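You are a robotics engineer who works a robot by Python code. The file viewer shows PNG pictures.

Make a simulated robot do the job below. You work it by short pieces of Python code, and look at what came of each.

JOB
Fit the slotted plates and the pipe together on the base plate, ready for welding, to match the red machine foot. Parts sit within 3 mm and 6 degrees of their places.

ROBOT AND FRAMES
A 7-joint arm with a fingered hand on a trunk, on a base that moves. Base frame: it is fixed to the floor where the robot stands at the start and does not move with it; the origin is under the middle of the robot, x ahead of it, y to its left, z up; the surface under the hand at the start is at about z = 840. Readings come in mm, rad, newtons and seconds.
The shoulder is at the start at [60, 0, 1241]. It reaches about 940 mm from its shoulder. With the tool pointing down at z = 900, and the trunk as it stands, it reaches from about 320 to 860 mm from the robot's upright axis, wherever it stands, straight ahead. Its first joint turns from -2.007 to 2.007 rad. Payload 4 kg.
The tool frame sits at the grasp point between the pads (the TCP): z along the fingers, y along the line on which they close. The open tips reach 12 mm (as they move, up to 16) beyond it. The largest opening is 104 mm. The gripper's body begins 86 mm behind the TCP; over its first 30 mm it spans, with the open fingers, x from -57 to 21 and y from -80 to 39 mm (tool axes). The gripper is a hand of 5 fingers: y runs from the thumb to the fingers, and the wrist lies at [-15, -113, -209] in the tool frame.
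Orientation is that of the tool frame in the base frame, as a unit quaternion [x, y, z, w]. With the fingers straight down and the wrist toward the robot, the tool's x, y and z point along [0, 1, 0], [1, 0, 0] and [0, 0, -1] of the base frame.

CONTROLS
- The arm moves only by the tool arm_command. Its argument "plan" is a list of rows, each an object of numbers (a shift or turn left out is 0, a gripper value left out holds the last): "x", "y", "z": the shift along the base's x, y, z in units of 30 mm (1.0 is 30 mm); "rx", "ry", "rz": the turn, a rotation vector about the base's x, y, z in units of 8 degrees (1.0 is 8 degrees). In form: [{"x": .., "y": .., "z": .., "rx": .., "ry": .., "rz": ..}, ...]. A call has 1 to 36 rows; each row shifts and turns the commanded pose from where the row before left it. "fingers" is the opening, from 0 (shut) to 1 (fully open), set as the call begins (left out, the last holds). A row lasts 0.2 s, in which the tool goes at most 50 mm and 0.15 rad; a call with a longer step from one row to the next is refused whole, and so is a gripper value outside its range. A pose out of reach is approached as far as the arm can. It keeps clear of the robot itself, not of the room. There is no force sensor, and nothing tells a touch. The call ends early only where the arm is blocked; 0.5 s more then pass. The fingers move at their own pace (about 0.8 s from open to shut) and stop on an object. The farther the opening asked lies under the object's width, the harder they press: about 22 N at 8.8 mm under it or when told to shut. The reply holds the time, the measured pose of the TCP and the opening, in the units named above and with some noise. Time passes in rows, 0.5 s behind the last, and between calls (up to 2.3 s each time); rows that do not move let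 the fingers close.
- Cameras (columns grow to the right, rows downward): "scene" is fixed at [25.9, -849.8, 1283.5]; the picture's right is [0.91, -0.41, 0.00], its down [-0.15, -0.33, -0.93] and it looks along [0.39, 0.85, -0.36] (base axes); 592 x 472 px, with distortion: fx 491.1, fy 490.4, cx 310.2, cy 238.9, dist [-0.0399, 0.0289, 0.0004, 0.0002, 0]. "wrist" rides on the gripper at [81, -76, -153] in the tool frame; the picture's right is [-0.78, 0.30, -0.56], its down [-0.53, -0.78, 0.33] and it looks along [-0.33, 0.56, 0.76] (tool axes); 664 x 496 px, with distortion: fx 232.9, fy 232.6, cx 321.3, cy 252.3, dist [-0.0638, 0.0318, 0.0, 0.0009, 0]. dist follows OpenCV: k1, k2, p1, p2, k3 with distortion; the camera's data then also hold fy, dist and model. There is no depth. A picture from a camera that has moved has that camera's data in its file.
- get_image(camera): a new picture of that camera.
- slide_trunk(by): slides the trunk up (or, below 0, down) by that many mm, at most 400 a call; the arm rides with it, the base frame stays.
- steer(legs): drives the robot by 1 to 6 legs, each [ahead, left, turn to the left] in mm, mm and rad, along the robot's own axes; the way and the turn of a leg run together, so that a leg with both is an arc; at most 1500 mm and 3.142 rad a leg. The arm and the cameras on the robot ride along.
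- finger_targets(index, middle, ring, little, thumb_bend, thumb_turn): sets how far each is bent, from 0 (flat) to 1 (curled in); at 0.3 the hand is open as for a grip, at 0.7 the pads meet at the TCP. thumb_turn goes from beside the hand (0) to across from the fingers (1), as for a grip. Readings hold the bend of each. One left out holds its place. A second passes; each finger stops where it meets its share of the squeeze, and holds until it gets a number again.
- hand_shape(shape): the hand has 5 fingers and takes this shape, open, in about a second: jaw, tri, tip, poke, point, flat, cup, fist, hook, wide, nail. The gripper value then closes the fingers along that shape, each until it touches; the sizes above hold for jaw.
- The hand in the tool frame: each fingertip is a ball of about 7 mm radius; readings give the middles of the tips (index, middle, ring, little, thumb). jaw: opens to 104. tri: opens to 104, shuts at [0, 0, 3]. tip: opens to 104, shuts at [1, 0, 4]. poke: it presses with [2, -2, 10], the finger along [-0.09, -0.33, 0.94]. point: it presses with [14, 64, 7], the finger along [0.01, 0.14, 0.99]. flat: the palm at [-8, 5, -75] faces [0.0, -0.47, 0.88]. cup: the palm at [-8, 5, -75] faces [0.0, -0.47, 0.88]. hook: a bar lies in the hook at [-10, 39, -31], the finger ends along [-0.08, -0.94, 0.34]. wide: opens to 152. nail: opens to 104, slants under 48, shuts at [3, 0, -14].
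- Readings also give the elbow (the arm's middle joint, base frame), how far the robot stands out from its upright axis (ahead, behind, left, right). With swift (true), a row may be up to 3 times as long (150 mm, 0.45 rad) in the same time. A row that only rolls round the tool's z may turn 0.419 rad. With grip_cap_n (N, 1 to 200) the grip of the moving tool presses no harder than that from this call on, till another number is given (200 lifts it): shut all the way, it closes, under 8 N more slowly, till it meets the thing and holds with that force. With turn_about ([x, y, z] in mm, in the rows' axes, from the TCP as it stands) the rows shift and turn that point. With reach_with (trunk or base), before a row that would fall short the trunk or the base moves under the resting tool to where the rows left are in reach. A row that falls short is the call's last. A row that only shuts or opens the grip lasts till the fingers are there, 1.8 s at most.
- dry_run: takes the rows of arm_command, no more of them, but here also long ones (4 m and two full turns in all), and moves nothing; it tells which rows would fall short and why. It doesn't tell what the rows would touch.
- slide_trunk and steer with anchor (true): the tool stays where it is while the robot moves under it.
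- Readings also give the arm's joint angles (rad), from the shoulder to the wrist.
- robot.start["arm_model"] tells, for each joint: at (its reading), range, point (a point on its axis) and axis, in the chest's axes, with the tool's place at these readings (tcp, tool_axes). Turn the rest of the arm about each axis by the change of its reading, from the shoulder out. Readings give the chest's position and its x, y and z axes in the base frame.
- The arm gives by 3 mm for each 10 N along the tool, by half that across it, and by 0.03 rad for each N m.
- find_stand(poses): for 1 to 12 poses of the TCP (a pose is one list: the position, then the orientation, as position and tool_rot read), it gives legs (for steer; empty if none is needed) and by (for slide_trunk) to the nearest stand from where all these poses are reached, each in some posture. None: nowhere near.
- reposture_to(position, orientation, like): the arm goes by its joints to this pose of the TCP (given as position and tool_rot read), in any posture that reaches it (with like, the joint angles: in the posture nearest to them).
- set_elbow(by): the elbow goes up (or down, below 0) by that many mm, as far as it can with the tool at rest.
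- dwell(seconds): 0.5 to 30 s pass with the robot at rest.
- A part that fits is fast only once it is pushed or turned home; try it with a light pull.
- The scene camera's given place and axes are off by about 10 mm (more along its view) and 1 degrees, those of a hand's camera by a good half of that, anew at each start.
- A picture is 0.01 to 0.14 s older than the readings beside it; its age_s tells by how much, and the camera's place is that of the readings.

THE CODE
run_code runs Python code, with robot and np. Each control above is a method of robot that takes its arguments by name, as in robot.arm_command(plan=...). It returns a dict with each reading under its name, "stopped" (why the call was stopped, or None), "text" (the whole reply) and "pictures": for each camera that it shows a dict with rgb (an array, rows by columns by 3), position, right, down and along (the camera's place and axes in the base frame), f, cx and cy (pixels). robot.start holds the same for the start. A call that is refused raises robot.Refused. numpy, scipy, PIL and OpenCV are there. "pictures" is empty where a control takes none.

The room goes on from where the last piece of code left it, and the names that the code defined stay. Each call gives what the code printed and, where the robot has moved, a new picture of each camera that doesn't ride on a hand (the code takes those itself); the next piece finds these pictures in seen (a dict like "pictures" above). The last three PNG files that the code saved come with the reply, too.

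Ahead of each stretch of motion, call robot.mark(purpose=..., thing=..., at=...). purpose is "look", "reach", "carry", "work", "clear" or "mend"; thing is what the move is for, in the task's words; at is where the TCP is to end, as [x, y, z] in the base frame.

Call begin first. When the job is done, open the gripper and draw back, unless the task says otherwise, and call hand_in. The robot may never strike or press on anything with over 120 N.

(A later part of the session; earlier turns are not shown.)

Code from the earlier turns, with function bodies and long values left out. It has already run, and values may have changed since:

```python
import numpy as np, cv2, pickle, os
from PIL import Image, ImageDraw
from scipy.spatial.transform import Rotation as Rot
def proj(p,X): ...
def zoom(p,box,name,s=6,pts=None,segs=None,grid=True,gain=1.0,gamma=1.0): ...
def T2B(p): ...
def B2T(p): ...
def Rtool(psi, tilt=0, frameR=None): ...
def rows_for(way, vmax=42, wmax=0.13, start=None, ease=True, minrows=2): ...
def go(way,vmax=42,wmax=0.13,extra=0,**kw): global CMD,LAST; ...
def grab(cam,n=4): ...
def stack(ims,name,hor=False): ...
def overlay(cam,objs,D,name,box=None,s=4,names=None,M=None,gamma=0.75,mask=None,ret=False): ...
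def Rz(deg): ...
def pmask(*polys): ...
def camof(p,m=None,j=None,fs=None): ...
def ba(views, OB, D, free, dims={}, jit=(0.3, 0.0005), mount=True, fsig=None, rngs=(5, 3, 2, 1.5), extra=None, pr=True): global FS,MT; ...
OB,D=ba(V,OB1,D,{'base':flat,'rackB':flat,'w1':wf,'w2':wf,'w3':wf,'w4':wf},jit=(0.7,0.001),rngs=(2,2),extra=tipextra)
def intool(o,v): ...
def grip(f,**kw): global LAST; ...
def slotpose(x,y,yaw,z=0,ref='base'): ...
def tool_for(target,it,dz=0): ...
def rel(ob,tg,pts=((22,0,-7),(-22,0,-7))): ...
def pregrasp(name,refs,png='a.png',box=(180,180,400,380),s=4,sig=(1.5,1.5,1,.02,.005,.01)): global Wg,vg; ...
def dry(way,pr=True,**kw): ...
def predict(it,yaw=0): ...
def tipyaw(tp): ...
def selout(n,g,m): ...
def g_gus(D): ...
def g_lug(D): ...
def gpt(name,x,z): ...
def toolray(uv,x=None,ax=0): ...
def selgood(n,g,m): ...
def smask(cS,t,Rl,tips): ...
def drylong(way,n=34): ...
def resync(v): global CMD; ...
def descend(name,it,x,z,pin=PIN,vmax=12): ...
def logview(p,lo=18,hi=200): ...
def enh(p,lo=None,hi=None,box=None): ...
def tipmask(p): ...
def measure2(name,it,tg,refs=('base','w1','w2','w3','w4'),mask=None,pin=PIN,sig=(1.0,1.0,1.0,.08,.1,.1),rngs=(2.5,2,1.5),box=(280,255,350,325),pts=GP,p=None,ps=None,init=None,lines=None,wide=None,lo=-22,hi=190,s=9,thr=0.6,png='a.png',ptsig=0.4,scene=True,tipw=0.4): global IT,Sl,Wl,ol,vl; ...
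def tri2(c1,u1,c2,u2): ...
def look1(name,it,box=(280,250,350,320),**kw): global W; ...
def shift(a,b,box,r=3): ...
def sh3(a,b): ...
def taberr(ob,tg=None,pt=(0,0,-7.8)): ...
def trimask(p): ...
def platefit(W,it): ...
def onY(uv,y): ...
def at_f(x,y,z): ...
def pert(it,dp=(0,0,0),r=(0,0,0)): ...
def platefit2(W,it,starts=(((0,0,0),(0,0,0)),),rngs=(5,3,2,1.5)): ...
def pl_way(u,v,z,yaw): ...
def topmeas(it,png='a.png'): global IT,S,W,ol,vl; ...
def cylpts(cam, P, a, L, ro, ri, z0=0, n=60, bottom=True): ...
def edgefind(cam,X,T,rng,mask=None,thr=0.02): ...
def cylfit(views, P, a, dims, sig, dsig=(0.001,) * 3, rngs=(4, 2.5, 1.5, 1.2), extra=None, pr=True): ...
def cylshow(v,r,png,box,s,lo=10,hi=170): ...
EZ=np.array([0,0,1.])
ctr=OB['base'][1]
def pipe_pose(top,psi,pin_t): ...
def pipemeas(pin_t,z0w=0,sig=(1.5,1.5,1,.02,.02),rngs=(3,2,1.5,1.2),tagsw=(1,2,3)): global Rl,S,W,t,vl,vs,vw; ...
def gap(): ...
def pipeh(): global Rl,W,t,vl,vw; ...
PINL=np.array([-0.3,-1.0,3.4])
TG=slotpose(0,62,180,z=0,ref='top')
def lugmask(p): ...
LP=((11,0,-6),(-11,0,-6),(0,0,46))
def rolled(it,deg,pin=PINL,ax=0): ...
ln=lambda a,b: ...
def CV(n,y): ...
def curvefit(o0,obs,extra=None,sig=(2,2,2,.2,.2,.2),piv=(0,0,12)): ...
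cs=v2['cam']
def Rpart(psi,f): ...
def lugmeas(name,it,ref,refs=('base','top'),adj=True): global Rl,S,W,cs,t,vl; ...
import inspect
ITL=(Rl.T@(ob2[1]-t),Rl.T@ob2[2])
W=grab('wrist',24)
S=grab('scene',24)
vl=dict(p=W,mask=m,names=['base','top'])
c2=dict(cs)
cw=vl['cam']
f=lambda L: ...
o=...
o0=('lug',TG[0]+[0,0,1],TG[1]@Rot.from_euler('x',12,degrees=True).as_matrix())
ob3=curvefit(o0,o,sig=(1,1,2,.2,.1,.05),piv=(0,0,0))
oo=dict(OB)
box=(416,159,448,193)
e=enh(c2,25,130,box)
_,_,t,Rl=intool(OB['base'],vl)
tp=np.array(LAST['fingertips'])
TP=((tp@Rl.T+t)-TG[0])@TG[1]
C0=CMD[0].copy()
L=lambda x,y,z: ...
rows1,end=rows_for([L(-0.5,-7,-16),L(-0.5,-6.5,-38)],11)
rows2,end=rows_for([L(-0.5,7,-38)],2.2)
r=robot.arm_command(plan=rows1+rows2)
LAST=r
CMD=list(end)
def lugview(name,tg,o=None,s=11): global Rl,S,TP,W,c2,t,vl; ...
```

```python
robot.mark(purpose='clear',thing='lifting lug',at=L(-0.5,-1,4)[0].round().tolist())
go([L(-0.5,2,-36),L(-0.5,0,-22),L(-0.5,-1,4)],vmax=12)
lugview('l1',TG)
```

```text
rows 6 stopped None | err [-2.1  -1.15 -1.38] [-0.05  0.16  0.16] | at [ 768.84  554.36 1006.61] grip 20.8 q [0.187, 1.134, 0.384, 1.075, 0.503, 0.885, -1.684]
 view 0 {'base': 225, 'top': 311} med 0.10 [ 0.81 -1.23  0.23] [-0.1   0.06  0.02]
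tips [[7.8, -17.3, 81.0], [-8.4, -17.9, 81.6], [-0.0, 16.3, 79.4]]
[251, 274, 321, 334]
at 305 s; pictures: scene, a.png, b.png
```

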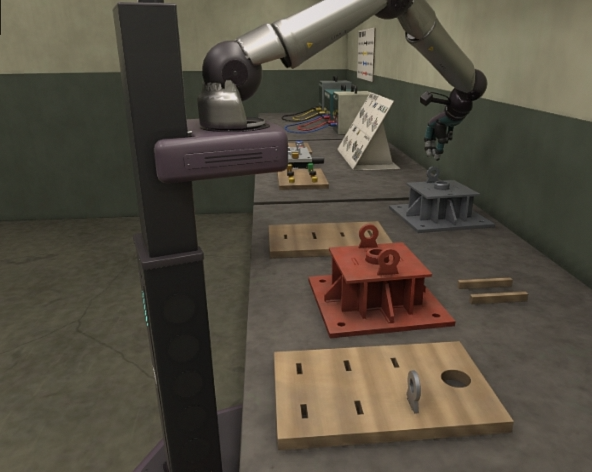

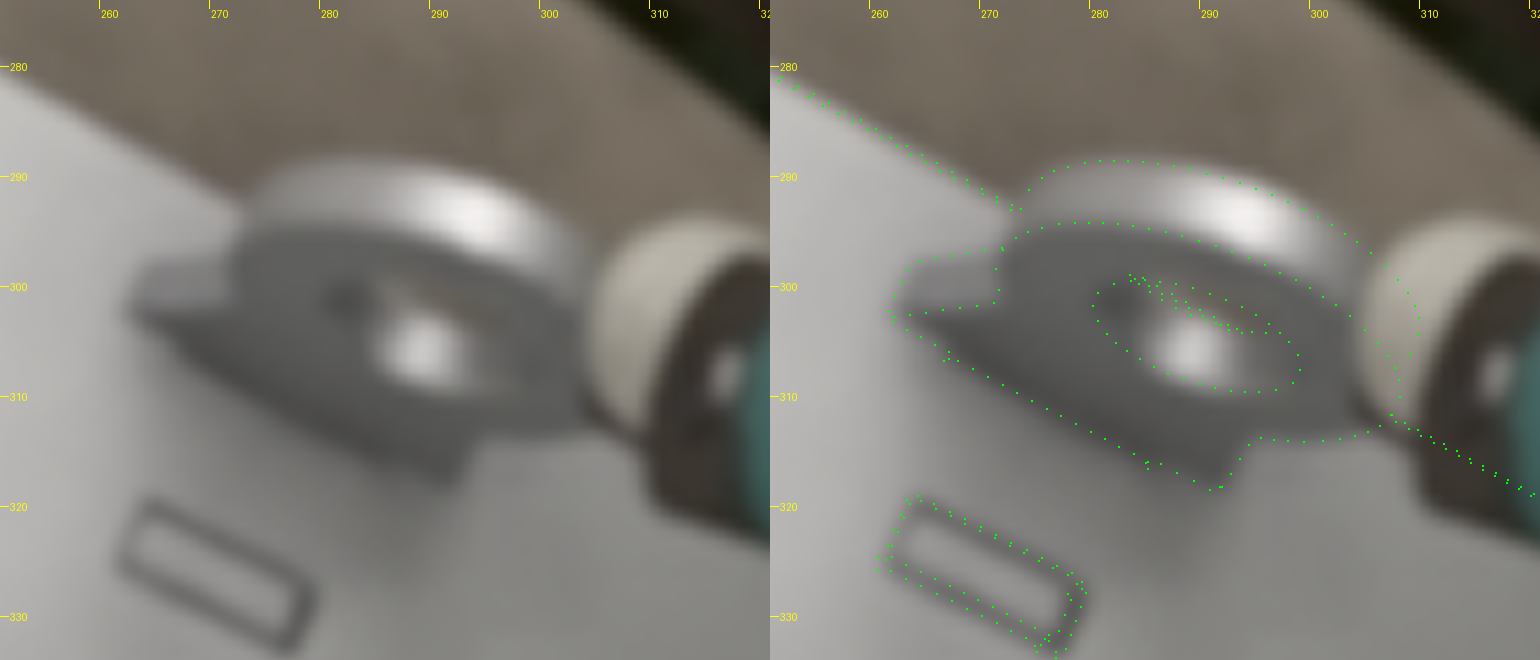

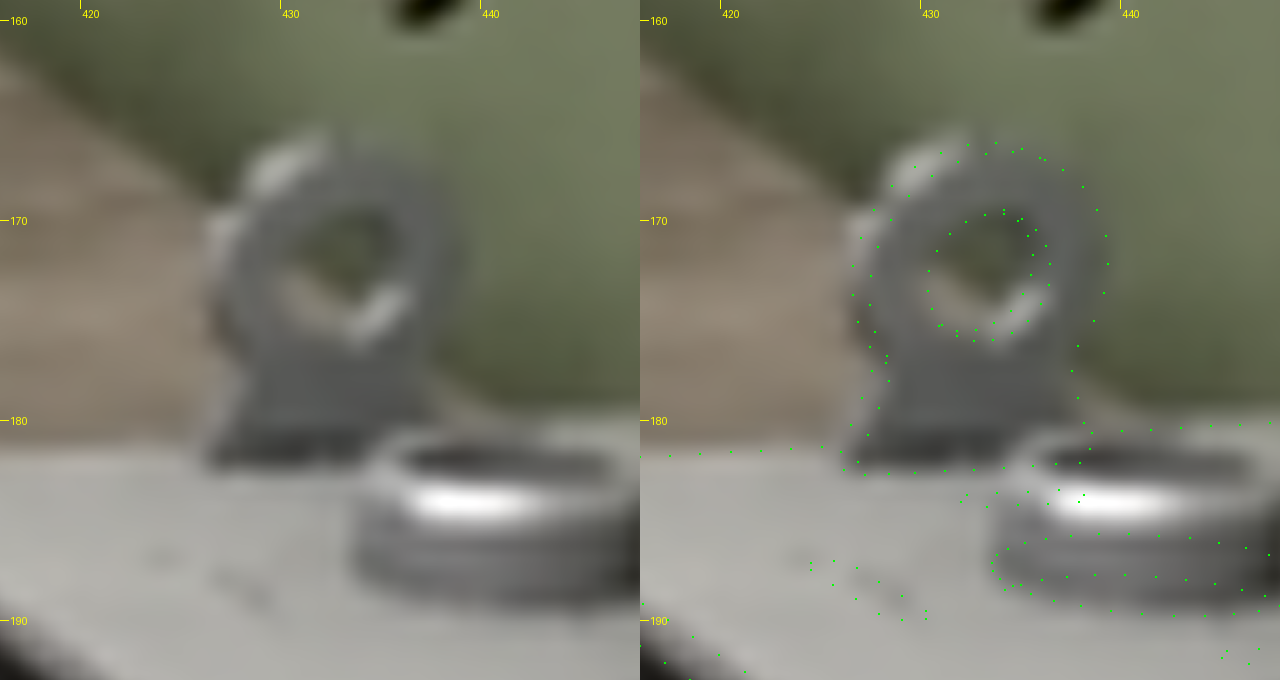

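```python
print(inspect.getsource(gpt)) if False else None
Rg=Rtool(0,0); pg=gpt('l2',0,15)-Rg@PINL; print(B2T(pg),PINL, B2T(OB['l2'][1]), OB['l2'][2].round(2))
wy=[(T2B([750,390,1008]),Rpart(80,0.7)),(T2B([670,60,1025]),Rpart(40,0.3)),(T2B([560,-150,1010]),Rtool(10,0)),(pg+[0,0,60],Rg),(pg+[0,0,44],Rg)]
dry(wy)
print(robot.dry_run(plan=rows_for(wy+[(pg,Rg)])[0][:36])['text'])
```

```text
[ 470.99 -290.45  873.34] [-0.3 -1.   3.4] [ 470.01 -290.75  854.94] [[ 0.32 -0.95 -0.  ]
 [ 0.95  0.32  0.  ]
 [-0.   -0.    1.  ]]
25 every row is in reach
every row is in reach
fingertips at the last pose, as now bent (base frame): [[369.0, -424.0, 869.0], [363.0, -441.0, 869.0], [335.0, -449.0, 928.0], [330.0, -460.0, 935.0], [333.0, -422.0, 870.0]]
at 305 s; pictures: scene
```

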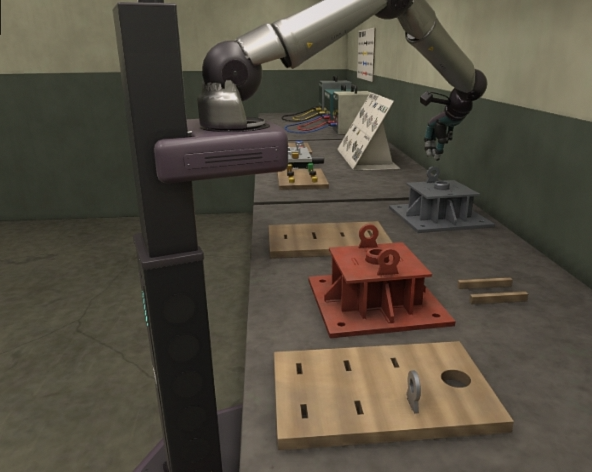

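```python
robot.mark(purpose='reach',thing='lifting lug',at=pg.round().tolist())
go(wy,fingers=0.23)
it=pregrasp('l2',('rackA',))
print(it)
```

```text
rows 25 stopped None | err [-1.46 -0.07 -1.52] [ 0.03  0.03 -0.  ] | at [ 469.53 -290.52  915.82] grip 23.9 q [1.698, 1.129, 0.047, 1.309, 0.902, 0.777, -2.039]
 view 0 {'rackA': 450, 'l2': 49} med 0.04 [ 0.63 -0.1   0.6 ] [ 0.04 -0.02 -0.02]
  l2 [ 469.54 -290.46  854.87] zyx [89.99  0.01  0.22] sd [0.49 0.59 0.93 0.53 0.28 0.53]
in tool [ 0.   -0.65 61.54] [[1.0, -0.0, 0.001], [-0.0, -1.0, 0.004], [0.001, -0.004, -1.0]]
(array([ 0.  , -0.65, 61.54]), array([[ 1., -0.,  0.],
       [-0., -1.,  0.],
       [ 0., -0., -1.]]))
at 311 s; pictures: scene, a.png
```

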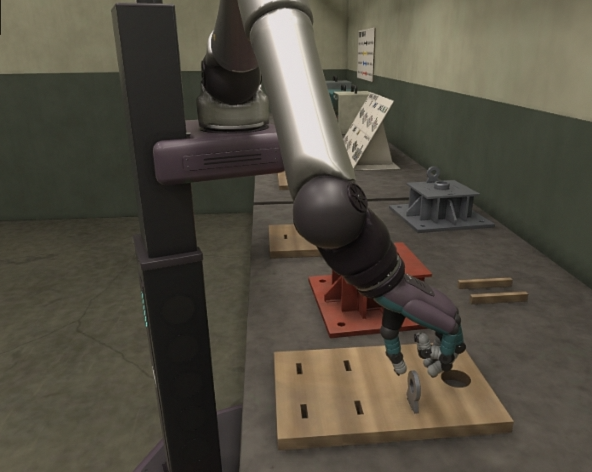

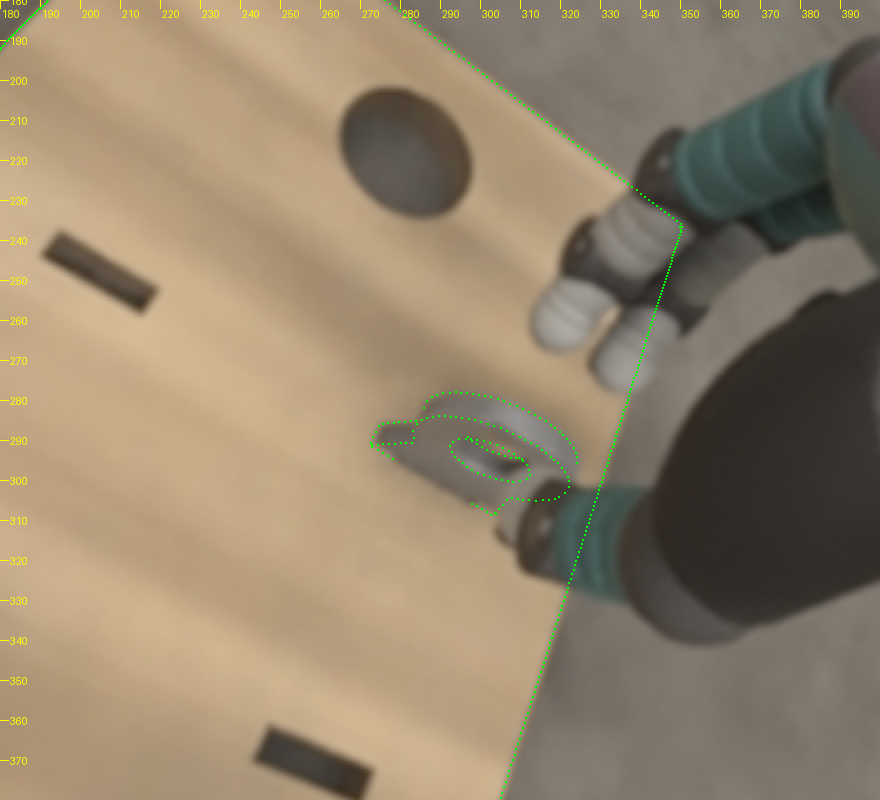

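```python
IT0=descend('l2',it,0,15.0,pin=PINL)
W=grab('wrist',24); m=trimask(W)|lugmask(W)|pmask([(293,272),(312,258),(360,255),(360,300),(300,296)])
oo=dict(OB); oo.pop('l2'); vl=dict(p=W,mask=m,names=['rackA']); ba([vl],oo,D,{},jit=(3,0.004),mount=False,rngs=(8,5,3,1.5))
_,_,t,Rl=intool(OB['rackA'],vl); P2,R2=OB['l2'][1:]
print(((np.array(LAST['fingertips'])@Rl.T+t)-P2)@R2, (t+Rl@PINL-P2)@R2)
box=(280,245,365,315); e=enh(vl['cam'],20,170,box); im1=overlay(e,OB,D,'a.png',box=box,s=9,gamma=0.8,ret=True); zoom(e,box,'a.png',s=9,gamma=0.8); stack([Image.open('a.png').copy(),im1],'a.png',True)
```

```text
rows 6 stopped None | err [-1.39 -0.55 -0.54] [ 0.11  0.06 -0.04] | at [ 470.22 -290.62  873.67] grip 23.9 q [1.71, 1.23, 0.07, 1.255, 0.913, 0.738, -2.082]
 view 0 {'rackA': 435} med 0.03 [ 0.13 -0.47 -0.2 ] [ 0.02 -0.05  0.05]
[[  8.37 -19.65  13.67]
 [ -8.63 -19.53  14.73]
 [-25.13   6.31  73.33]
 [-37.54   6.91  80.3 ]
 [  0.22  18.95  15.3 ]] [-0.51  0.46 15.18]
at 313 s; pictures: scene, a.png
```

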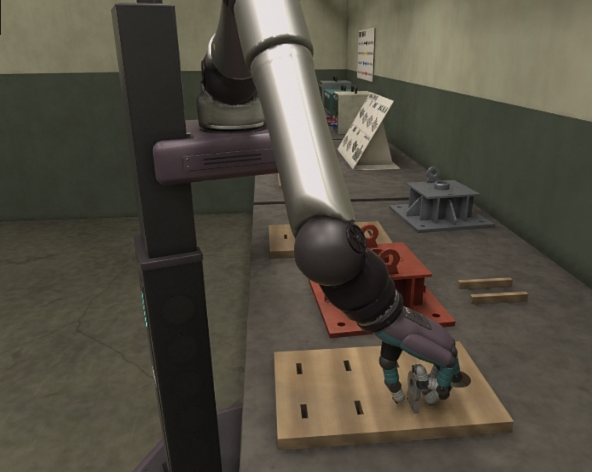

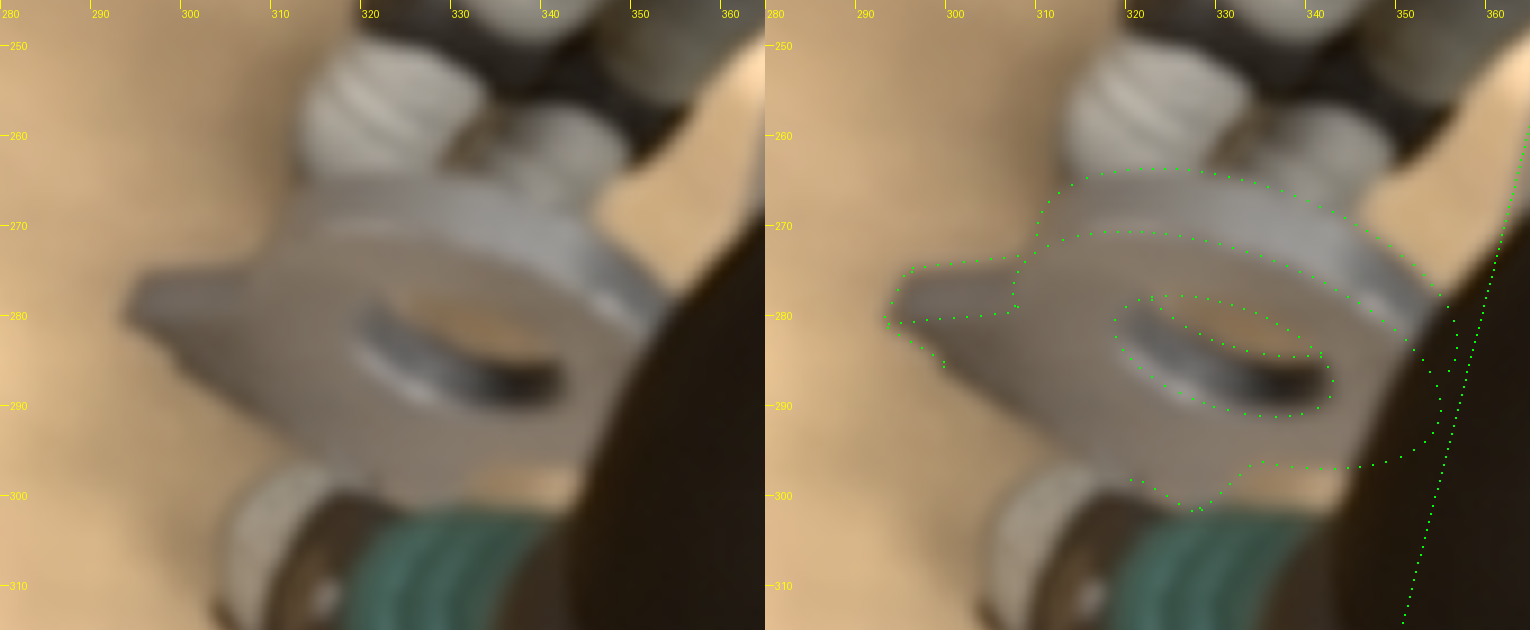

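```python
grip(0,grip_cap_n=10)
TG1=TG; TG=slotpose(0,-62,180,z=0,ref='top')
robot.mark(purpose='carry',thing='lifting lug',at=tool_for(TG,IT0)[0].round().tolist())
go([(CMD[0]+[0,0,10],CMD[1]),(CMD[0]+[0,0,30],CMD[1])],vmax=9)
W=grab('wrist',24); S=grab('scene',24); m=trimask(W)|lugmask(W)|pmask([(293,272),(312,258),(360,255),(360,300),(300,296)])
oo=dict(OB); oo.pop('l2'); vl=dict(p=W,mask=m,names=['rackA']); ba([vl],oo,D,{},jit=(3,0.004),mount=False,rngs=(8,5,3,1.5))
_,_,t,Rl=intool(OB['rackA'],vl); cw=vl['cam']
o0=('lug',t+Rl@(ITL[0]+[0,0,2.5]),Rl@ITL[1]); oo['l2']=o0
print(LAST['fingertips'])
box=(288,252,360,312); e=enh(cw,30,170,box); zoom(e,box,'a.png',s=16,gamma=0.8); overlay(e,oo,D,'b.png',box=box,s=12,gamma=0.8)
c3=camof(S); q=proj(c3,o0[1]+[0,0,20])[0].astype(int); box=(q[0]-25,q[1]-30,q[0]+25,q[1]+35); print(box)
v2=dict(p=S,mask=pmask([(375,290),(475,290),(475,400),(375,400)])[:472,:592],names=['rackA']); ba([v2],oo,D,{},jit=(0.01,0.001),mount=False,rngs=(2,1.5,1.2)); c3=v2['cam']
e=enh(c3,25,170,box); im1=overlay(e,oo,D,'c.png',box=box,s=14,gamma=0.8,ret=True,names=['l2']); zoom(e,box,'c.png',s=14,gamma=0.8); stack([Image.open('c.png').copy(),im1],'c.png',True)
```

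```text
grip 2.1 [[8.3, 8.2, 4.3], [-7.6, 7.2, 4.0], [-25.3, -7.2, -62.2], [-35.4, -7.4, -66.8], [0.1, -9.3, 3.6]] [0.7, 0.7, 0.99, 1.0, 0.69, 1.0] stopped None at [ 470.27 -290.6   873.62] t 314.6
rows 5 stopped None | err [-0.59 -0.19  0.36] [0.11 0.06 0.06] | at [ 471.03 -290.26  904.57] grip 2.1 q [1.705, 1.157, 0.063, 1.295, 0.899, 0.761, -2.047]
 view 0 {'rackA': 442} med 0.03 [-0.08 -0.55 -0.14] [-0.   -0.04 -0.08]
[[8.3, 8.2, 4.3], [-7.6, 7.2, 4.0], [-25.5, -4.9, -65.9], [-37.0, -5.7, -70.9], [0.1, -9.3, 3.6]]
(np.int64(389), np.int64(338), np.int64(439), np.int64(403))
 view 0 {'rackA': 235} med 0.12 [ 0.  0. -0.] [ 0.   -0.02  0.01]
at 316 s; pictures: scene, a.png, b.png, c.png
```

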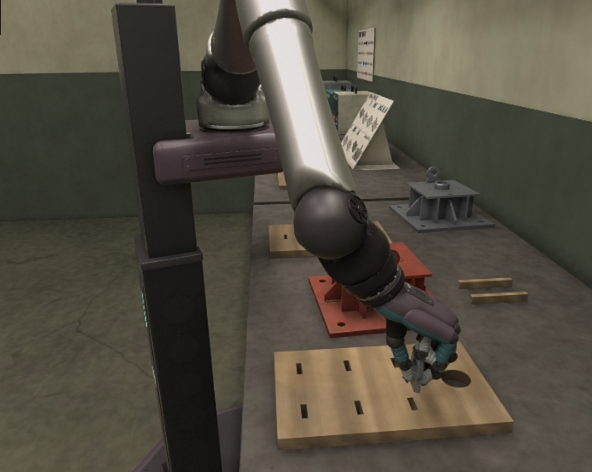

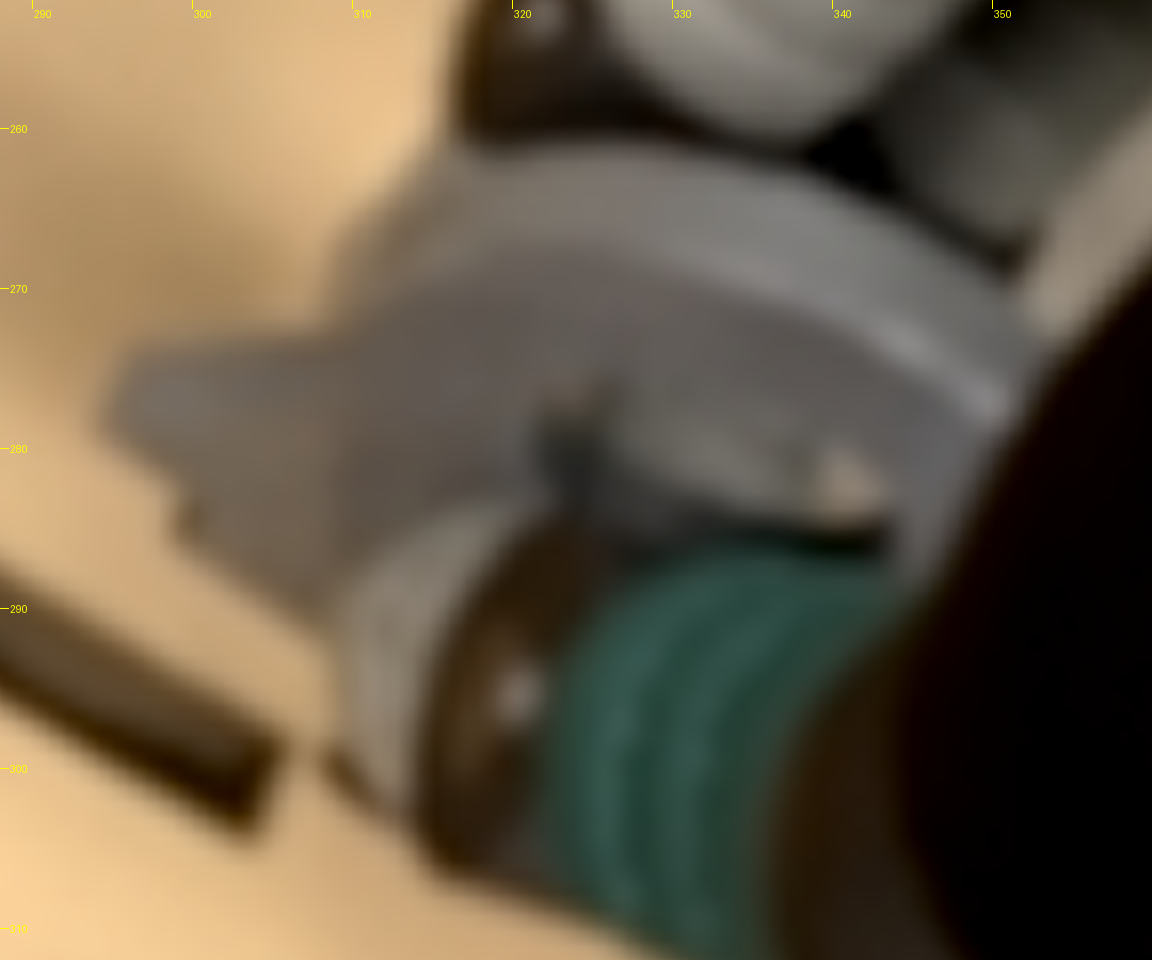

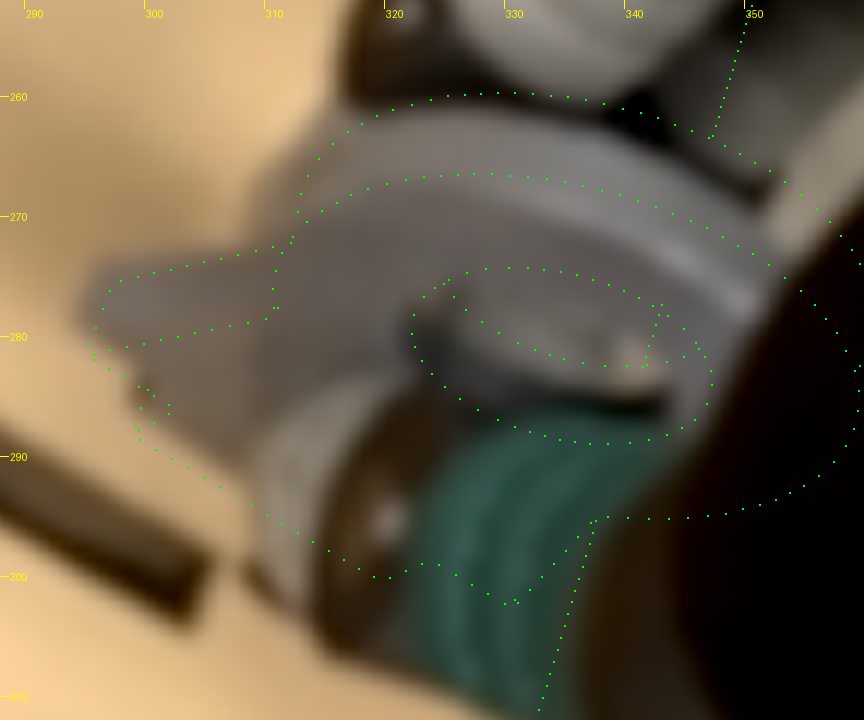

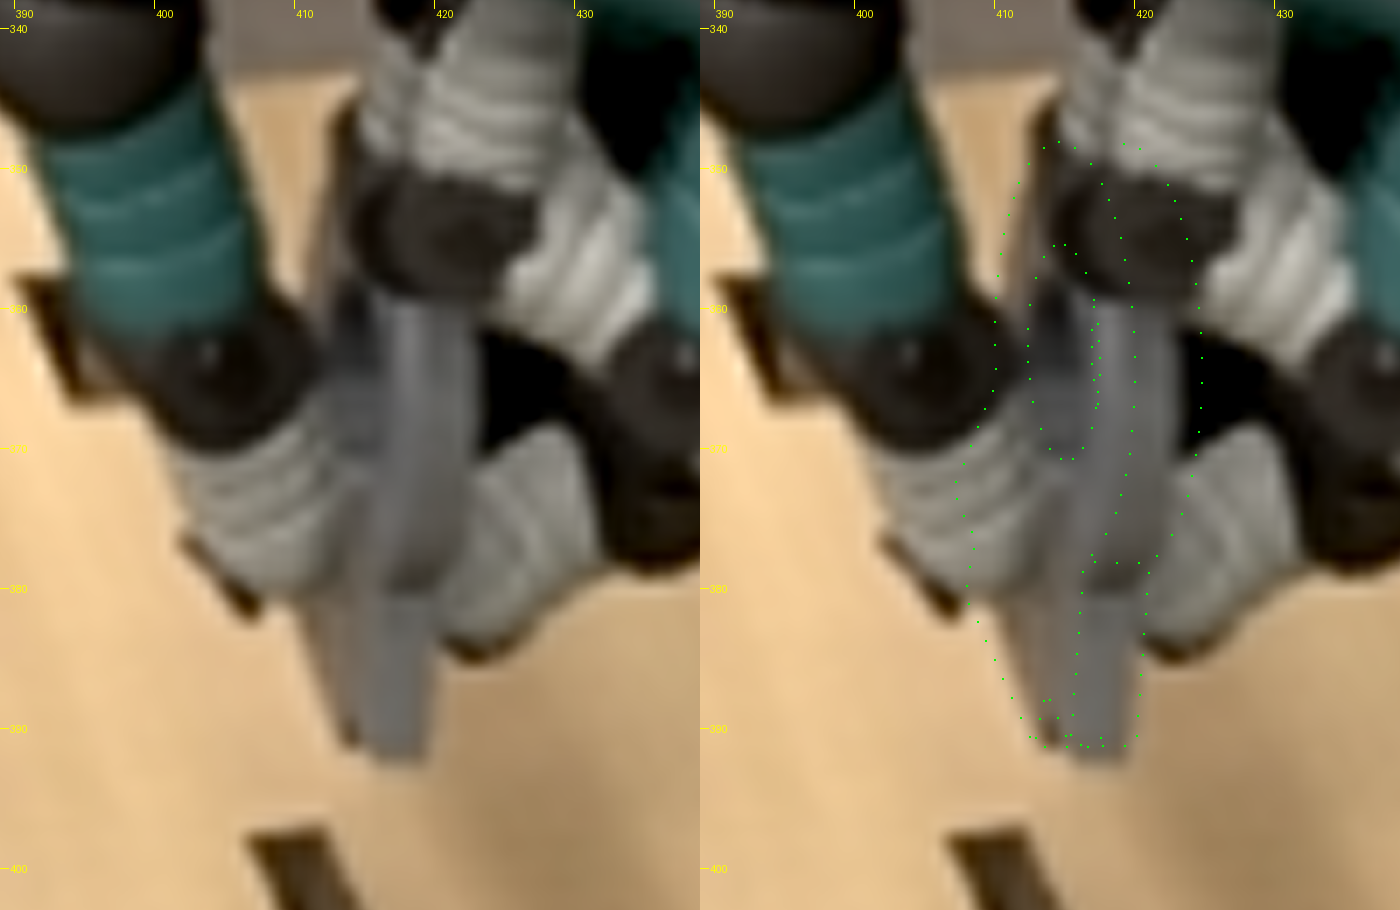

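```python
fw=lambda L:[(288+x/16,252+y/16) for x,y in L]; fs=lambda L:[(389+x/14,338+y/14) for x,y in L]
o=[(cw,'ring',-3,fw([(500,155),(600,141),(700,152),(800,175),(880,205),(980,265),(1035,320)])),
(cw,'ring',3,fw([(470,255),(560,243),(650,252),(760,290),(870,350),(970,415)])),
(cw,'side+',-3,fw([(170,343),(250,340),(310,335)])),(cw,'end+',0,fw([(105,400),(120,365)])),(cw,'shoulder',3,fw([(120,440),(160,470)])),
(cw,'tab',3,fw([(200,560),(260,603),(310,632)])),(cw,'hole',3,fw([(530,440),(545,490),(888,540)])),
(c3,'end-',0,fs([(380,765),(415,765)])),(c3,'side-',-3,fs([(433,720),(440,650)])),(c3,'ring',-3,fs([(481,400),(478,340),(470,500)])),(c3,'ring',3,fs([(318,200),(308,270)])),(c3,'tab',3,fs([(305,640),(320,690)]))]
o0=('lug',t+Rl@IT0[0],Rl@IT0[1])
ob=curvefit(o0,o); ITL2=(Rl.T@(ob[1]-t),Rl.T@ob[2]); print(ITL2, np.degrees(Rot.from_matrix(IT0[1].T@ITL2[1]).as_rotvec()))
print('tips in part',(np.array(LAST['fingertips'])-ITL2[0])@ITL2[1])
oo['l2']=ob
box=(288,252,360,312); e=enh(cw,30,170,box); overlay(e,oo,D,'a.png',box=box,s=14,gamma=0.8)
box=(389,338,439,403); e=enh(c3,25,170,box); overlay(e,oo,D,'b.png',box=box,s=14,gamma=0.8,names=['l2']); WL2=W
```

```text
res [ 0.1 -0.1  0.  -0.2 -0.3 -0.2  0.3  0.1 -0.2 -0.3  0.3  0.9  0.8  0.4  0.8  1.   0.4  0.5  0.5  0.4 -0.1 -0.2  0.1  1.2  0.8  0.8  0.2  0.2 -0.1  0.2 -0.4
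 -0.4  0.1 -0.1  0.1  0.  -0.1] x [ 0.39 -1.32  0.27  1.72 -0.73 -3.45] sd [0.27 0.15 0.27 0.28 0.96 0.58]
(array([ 0.23, -0.09, 18.13]), array([[ 1.  ,  0.06, -0.01],
       [ 0.06, -1.  ,  0.03],
       [-0.01, -0.03, -1.  ]])) [ 1.72 -0.73 -3.45]
tips in part [[  8.69  -7.32  14.  ]
 [ -7.24  -7.26  14.46]
 [-25.12   6.12  84.13]
 [-36.59   6.4   89.24]
 [ -0.54   9.67  14.22]]
at 316 s; pictures: a.png, b.png
```

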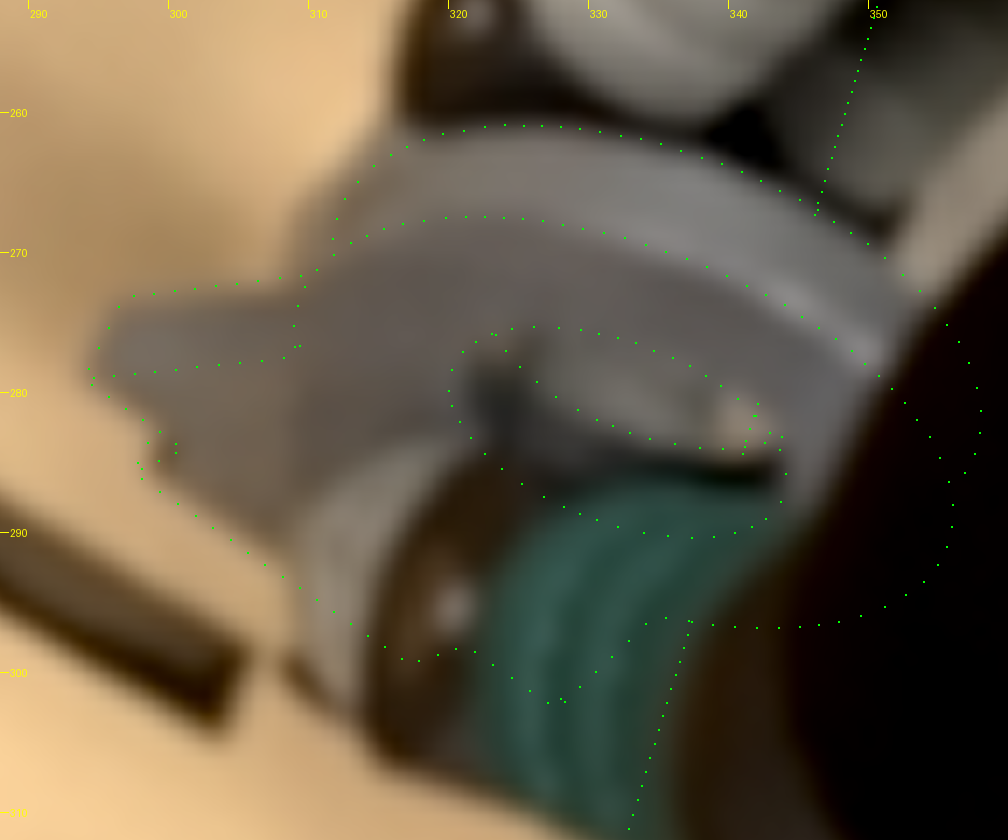

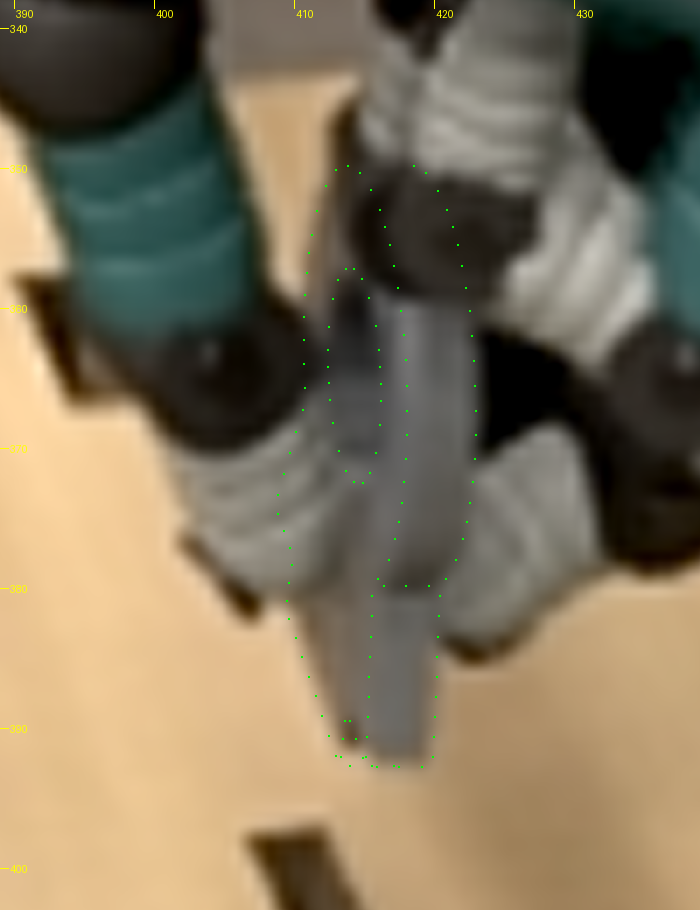

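```python
Ph,Rh=tool_for(TG,ITL2,dz=15)
wy=[(T2B([500,-250,955]),Rtool(8,0)),(T2B([600,-110,995]),Rtool(28,0)),(T2B([715,220,1010]),Rtool(72,0)),(Ph+B2T(np.zeros(3))*0+TG[1]@np.array([0,18,42]),Rh),(Ph+[0,0,12],Rh)]
print([B2T(w[0]) for w in wy], B2T(Ph))
if dry(wy+[(Ph,Rh),tool_for(TG,ITL2,0)]):
    robot.mark(purpose='carry',thing='lifting lug',at=tool_for(TG,ITL2,0)[0].round().tolist())
    rows1,end=rows_for(wy,40,0.12); CMD=list(end); rows2,end=rows_for([(Ph,Rh)],6)
    print(len(rows1),len(rows2))
    r=robot.arm_command(plan=rows1+rows2); LAST=r; CMD=list(end); print(r['stopped'],r['fingertips'],r['joint angles'])
    ob=lugmeas('l2',ITL2,WL2); print(taberr(ob))
```

```text
[array([ 500., -250.,  955.]), array([ 600., -110.,  995.]), array([ 715.,  220., 1010.]), array([783.68, 410.29, 997.79]), array([781.87, 428.2 , 967.79])] [781.87 428.2  955.79]
23 every row is in reach
23 4
None [[8.2, 6.6, 3.7], [-9.8, 6.1, 3.8], [-24.4, -3.5, -66.6], [-37.0, -5.7, -70.9], [-0.6, -8.8, 3.3]] [0.386, 1.176, 0.384, 1.14, 0.41, 0.927, -1.894]
 view 0 {'base': 153, 'top': 136} med 0.11 [ 0.81 -2.14 -0.49] [ 0.02  0.06 -0.02]
ring (np.float64(-0.625), np.float64(0.25), 0.794) thumb (np.float64(0.5), np.float64(0.625), 0.911) index (np.float64(-0.375), np.float64(-0.125), 0.965)
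part vs place: shift [ 1.84  1.36 14.24] turn [-0.08 -0.02 -0.04] | points [[1.84, 1.35, 14.25], [1.84, 1.36, 14.24], [1.82, 1.43, 14.24]]
[ 1.84  1.35 14.24]
at 323 s; pictures: scene, a.png, b.png
```

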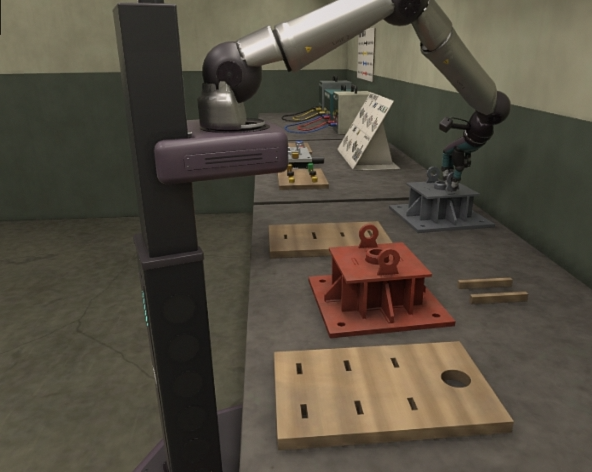

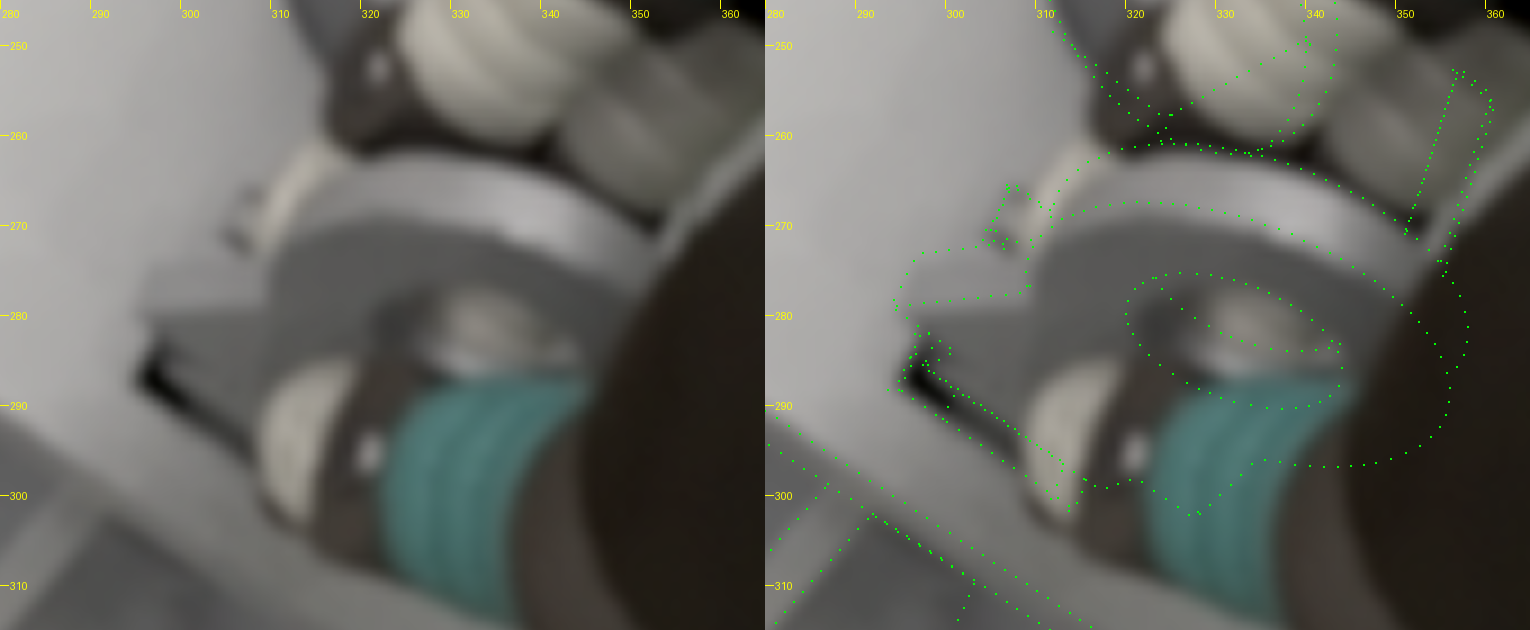

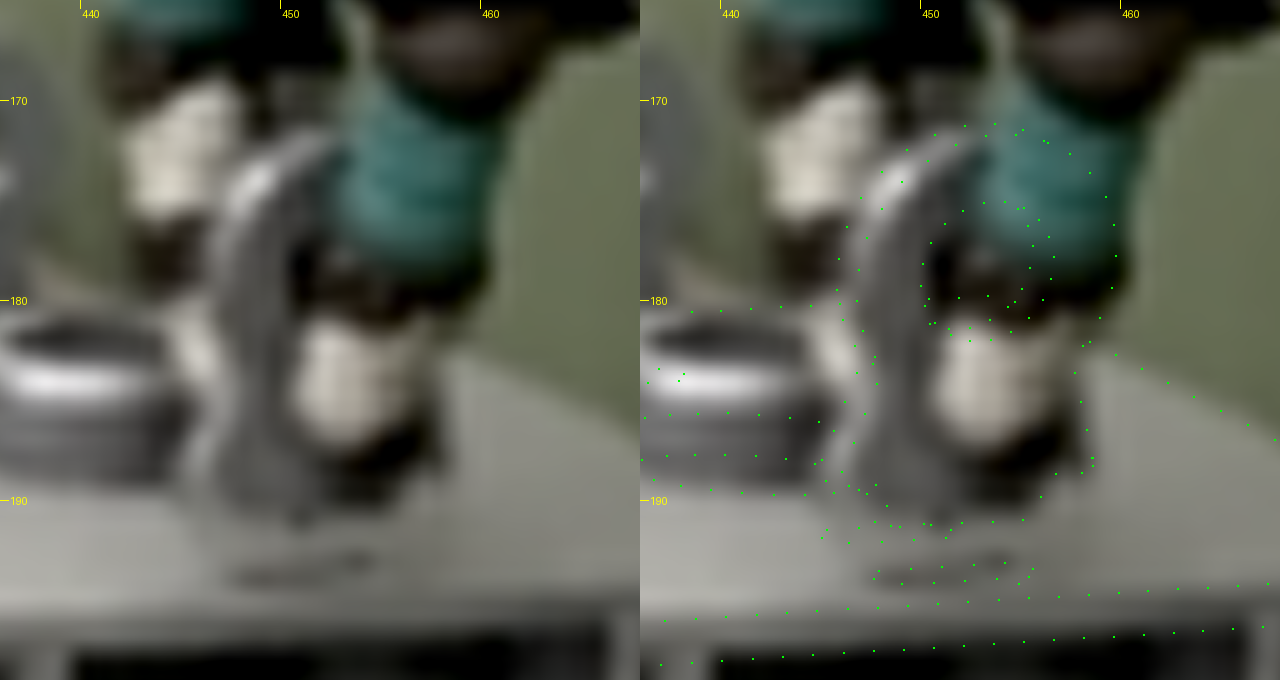

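```python
cw=vl['cam']; box=(288,252,360,312); e=enh(cw,30,160,box); zoom(e,box,'a.png',s=16,gamma=0.8)
oo=dict(OB); oo['l2']=ob; overlay(cw,oo,D,'b.png',box=(160,120,480,440),s=4,gamma=0.8)
```

```text
at 323 s; pictures: a.png, b.png
```

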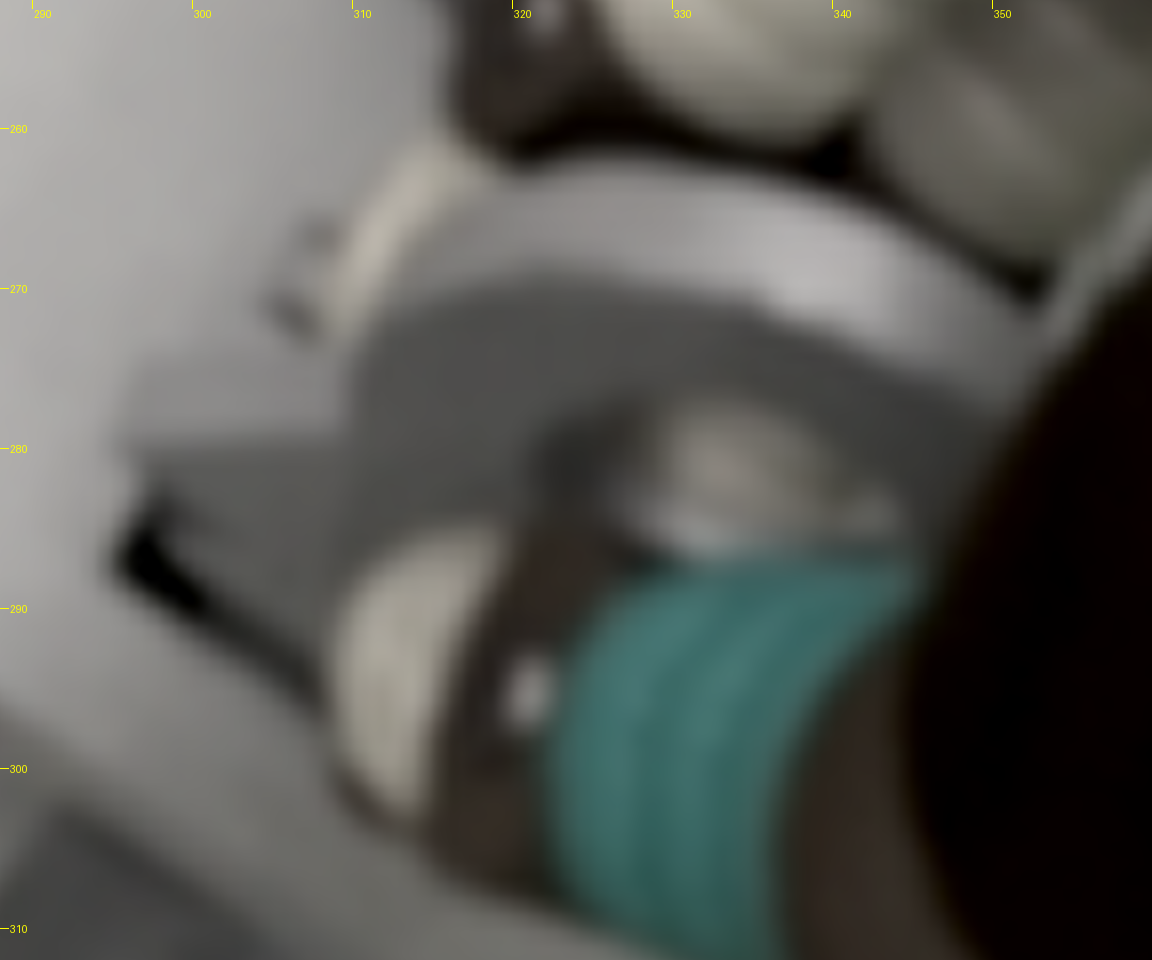

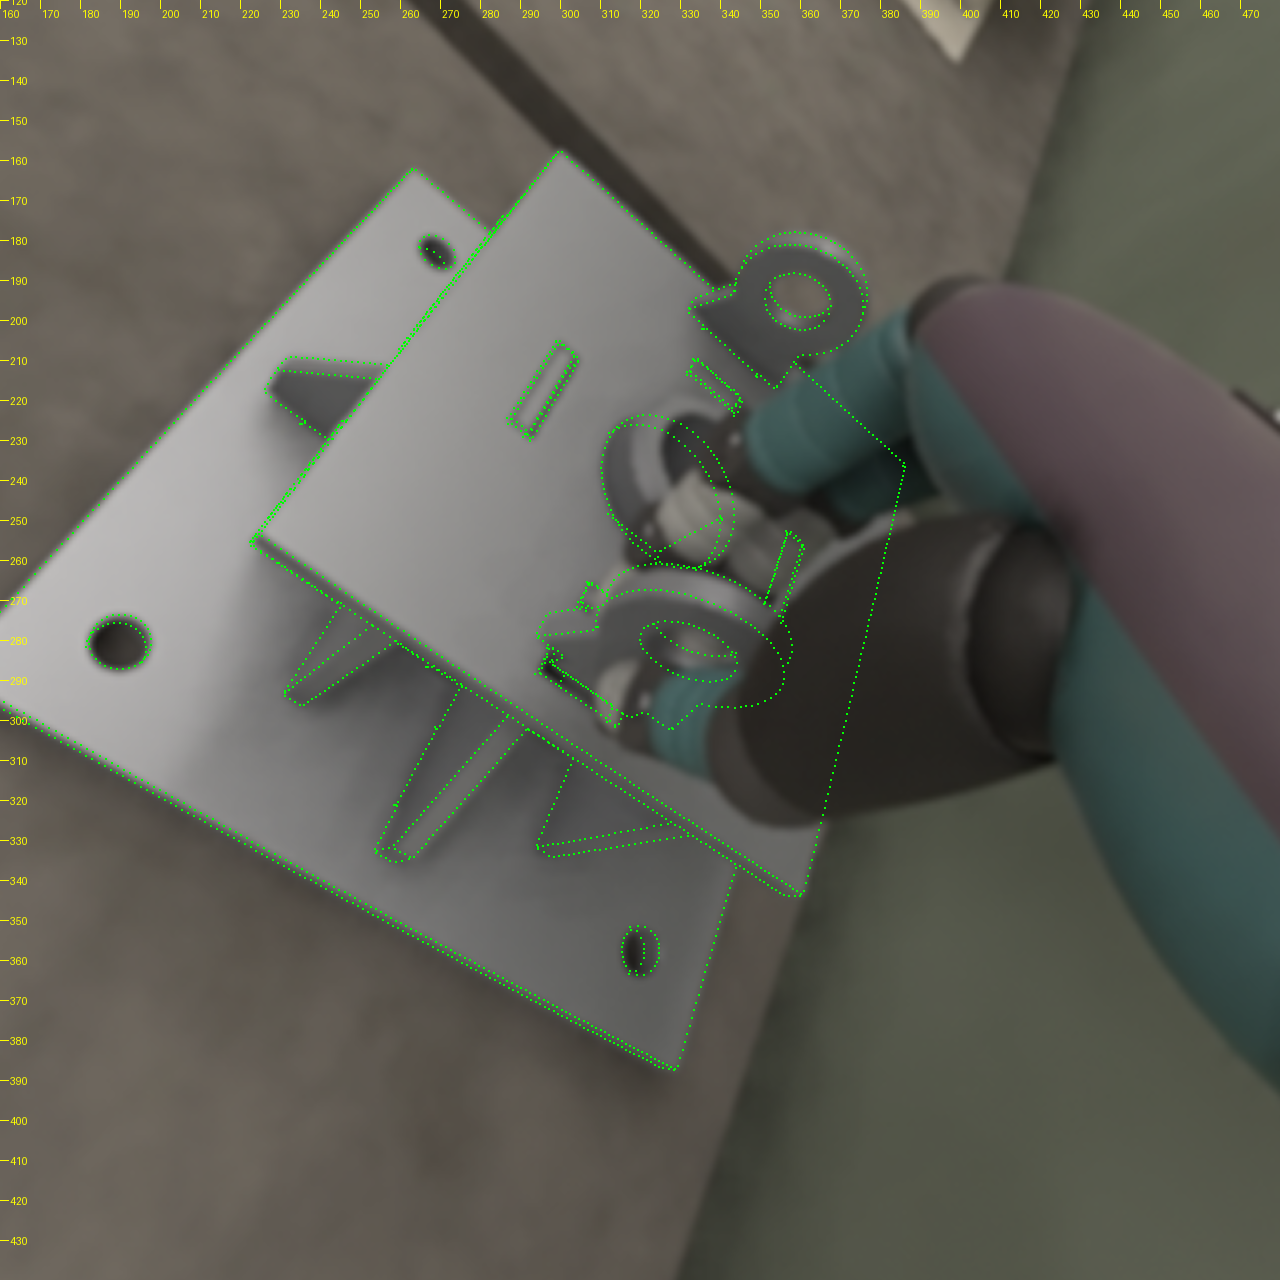

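```python
o=[(cw,'ring',-3,fw([(420,230),(530,168),(620,155),(720,163),(820,185),(900,222),(1000,287)])),
(cw,'ring',3,fw([(350,380),(400,315),(470,283),(560,270),(660,280),(760,305),(870,362)])),
(cw,'side+',3,fw([(170,440),(250,437),(320,435)])),(cw,'side+',-3,fw([(170,355),(230,348)])),(cw,'end+',0,fw([(122,410)])),
(cw,'tab',3,fw([(220,592),(290,648)])),(cw,'hole',3,fw([(532,455),(600,410),(720,397),(900,510)])),
(cs,'tab',3,[(452.5,190.6),(454.5,190.4)]),(cs,'ring',-3,[(446.3,178),(451,171.4)]),(cs,'hole',3,[(450.3,178.5)])]
ob2=curvefit(ob,o,sig=(1,0.6,1,.05,.05,.05)); rel(ob2,TG,LP); print(taberr(ob2))
it_=(Rl.T@(ob2[1]-t),Rl.T@ob2[2]); print('tips in part',(np.array(LAST['fingertips'])-it_[0])@it_[1])
oo['l2']=ob2; box=(288,252,360,312); e=enh(cw,30,160,box); overlay(e,oo,D,'a.png',box=box,s=16,gamma=0.8)
```

```text
res [-0.  -0.2 -0.5 -0.5 -0.7 -0.3  0.2 -0.1  0.2  0.2  0.1  0.3  0.4  1.2 -0.4 -0.1  0.2  0.   0.  -0.1 -0.1 -0.5  0.2  0.7 -0.5  0.1  0.2  0.3 -0.   0.  -0.2] x [-0.29  1.38  1.27  0.72 -1.27  0.56] sd [0.31 0.52 0.71 0.44 0.64 0.95]
part vs place: shift [ 1.81  2.89 15.51] turn [ 0.64 -1.29  0.52] | points [[1.95, 3.06, 15.76], [1.95, 2.86, 15.27], [0.78, 2.37, 15.5]]
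[ 1.99  2.98 15.51]
tips in part [[  8.75  -7.15  13.18]
 [ -9.24  -7.55  13.68]
 [-22.01   4.56  84.05]
 [-34.56   6.33  88.69]
 [ -0.81   7.79  13.2 ]]
at 323 s; pictures: a.png
```

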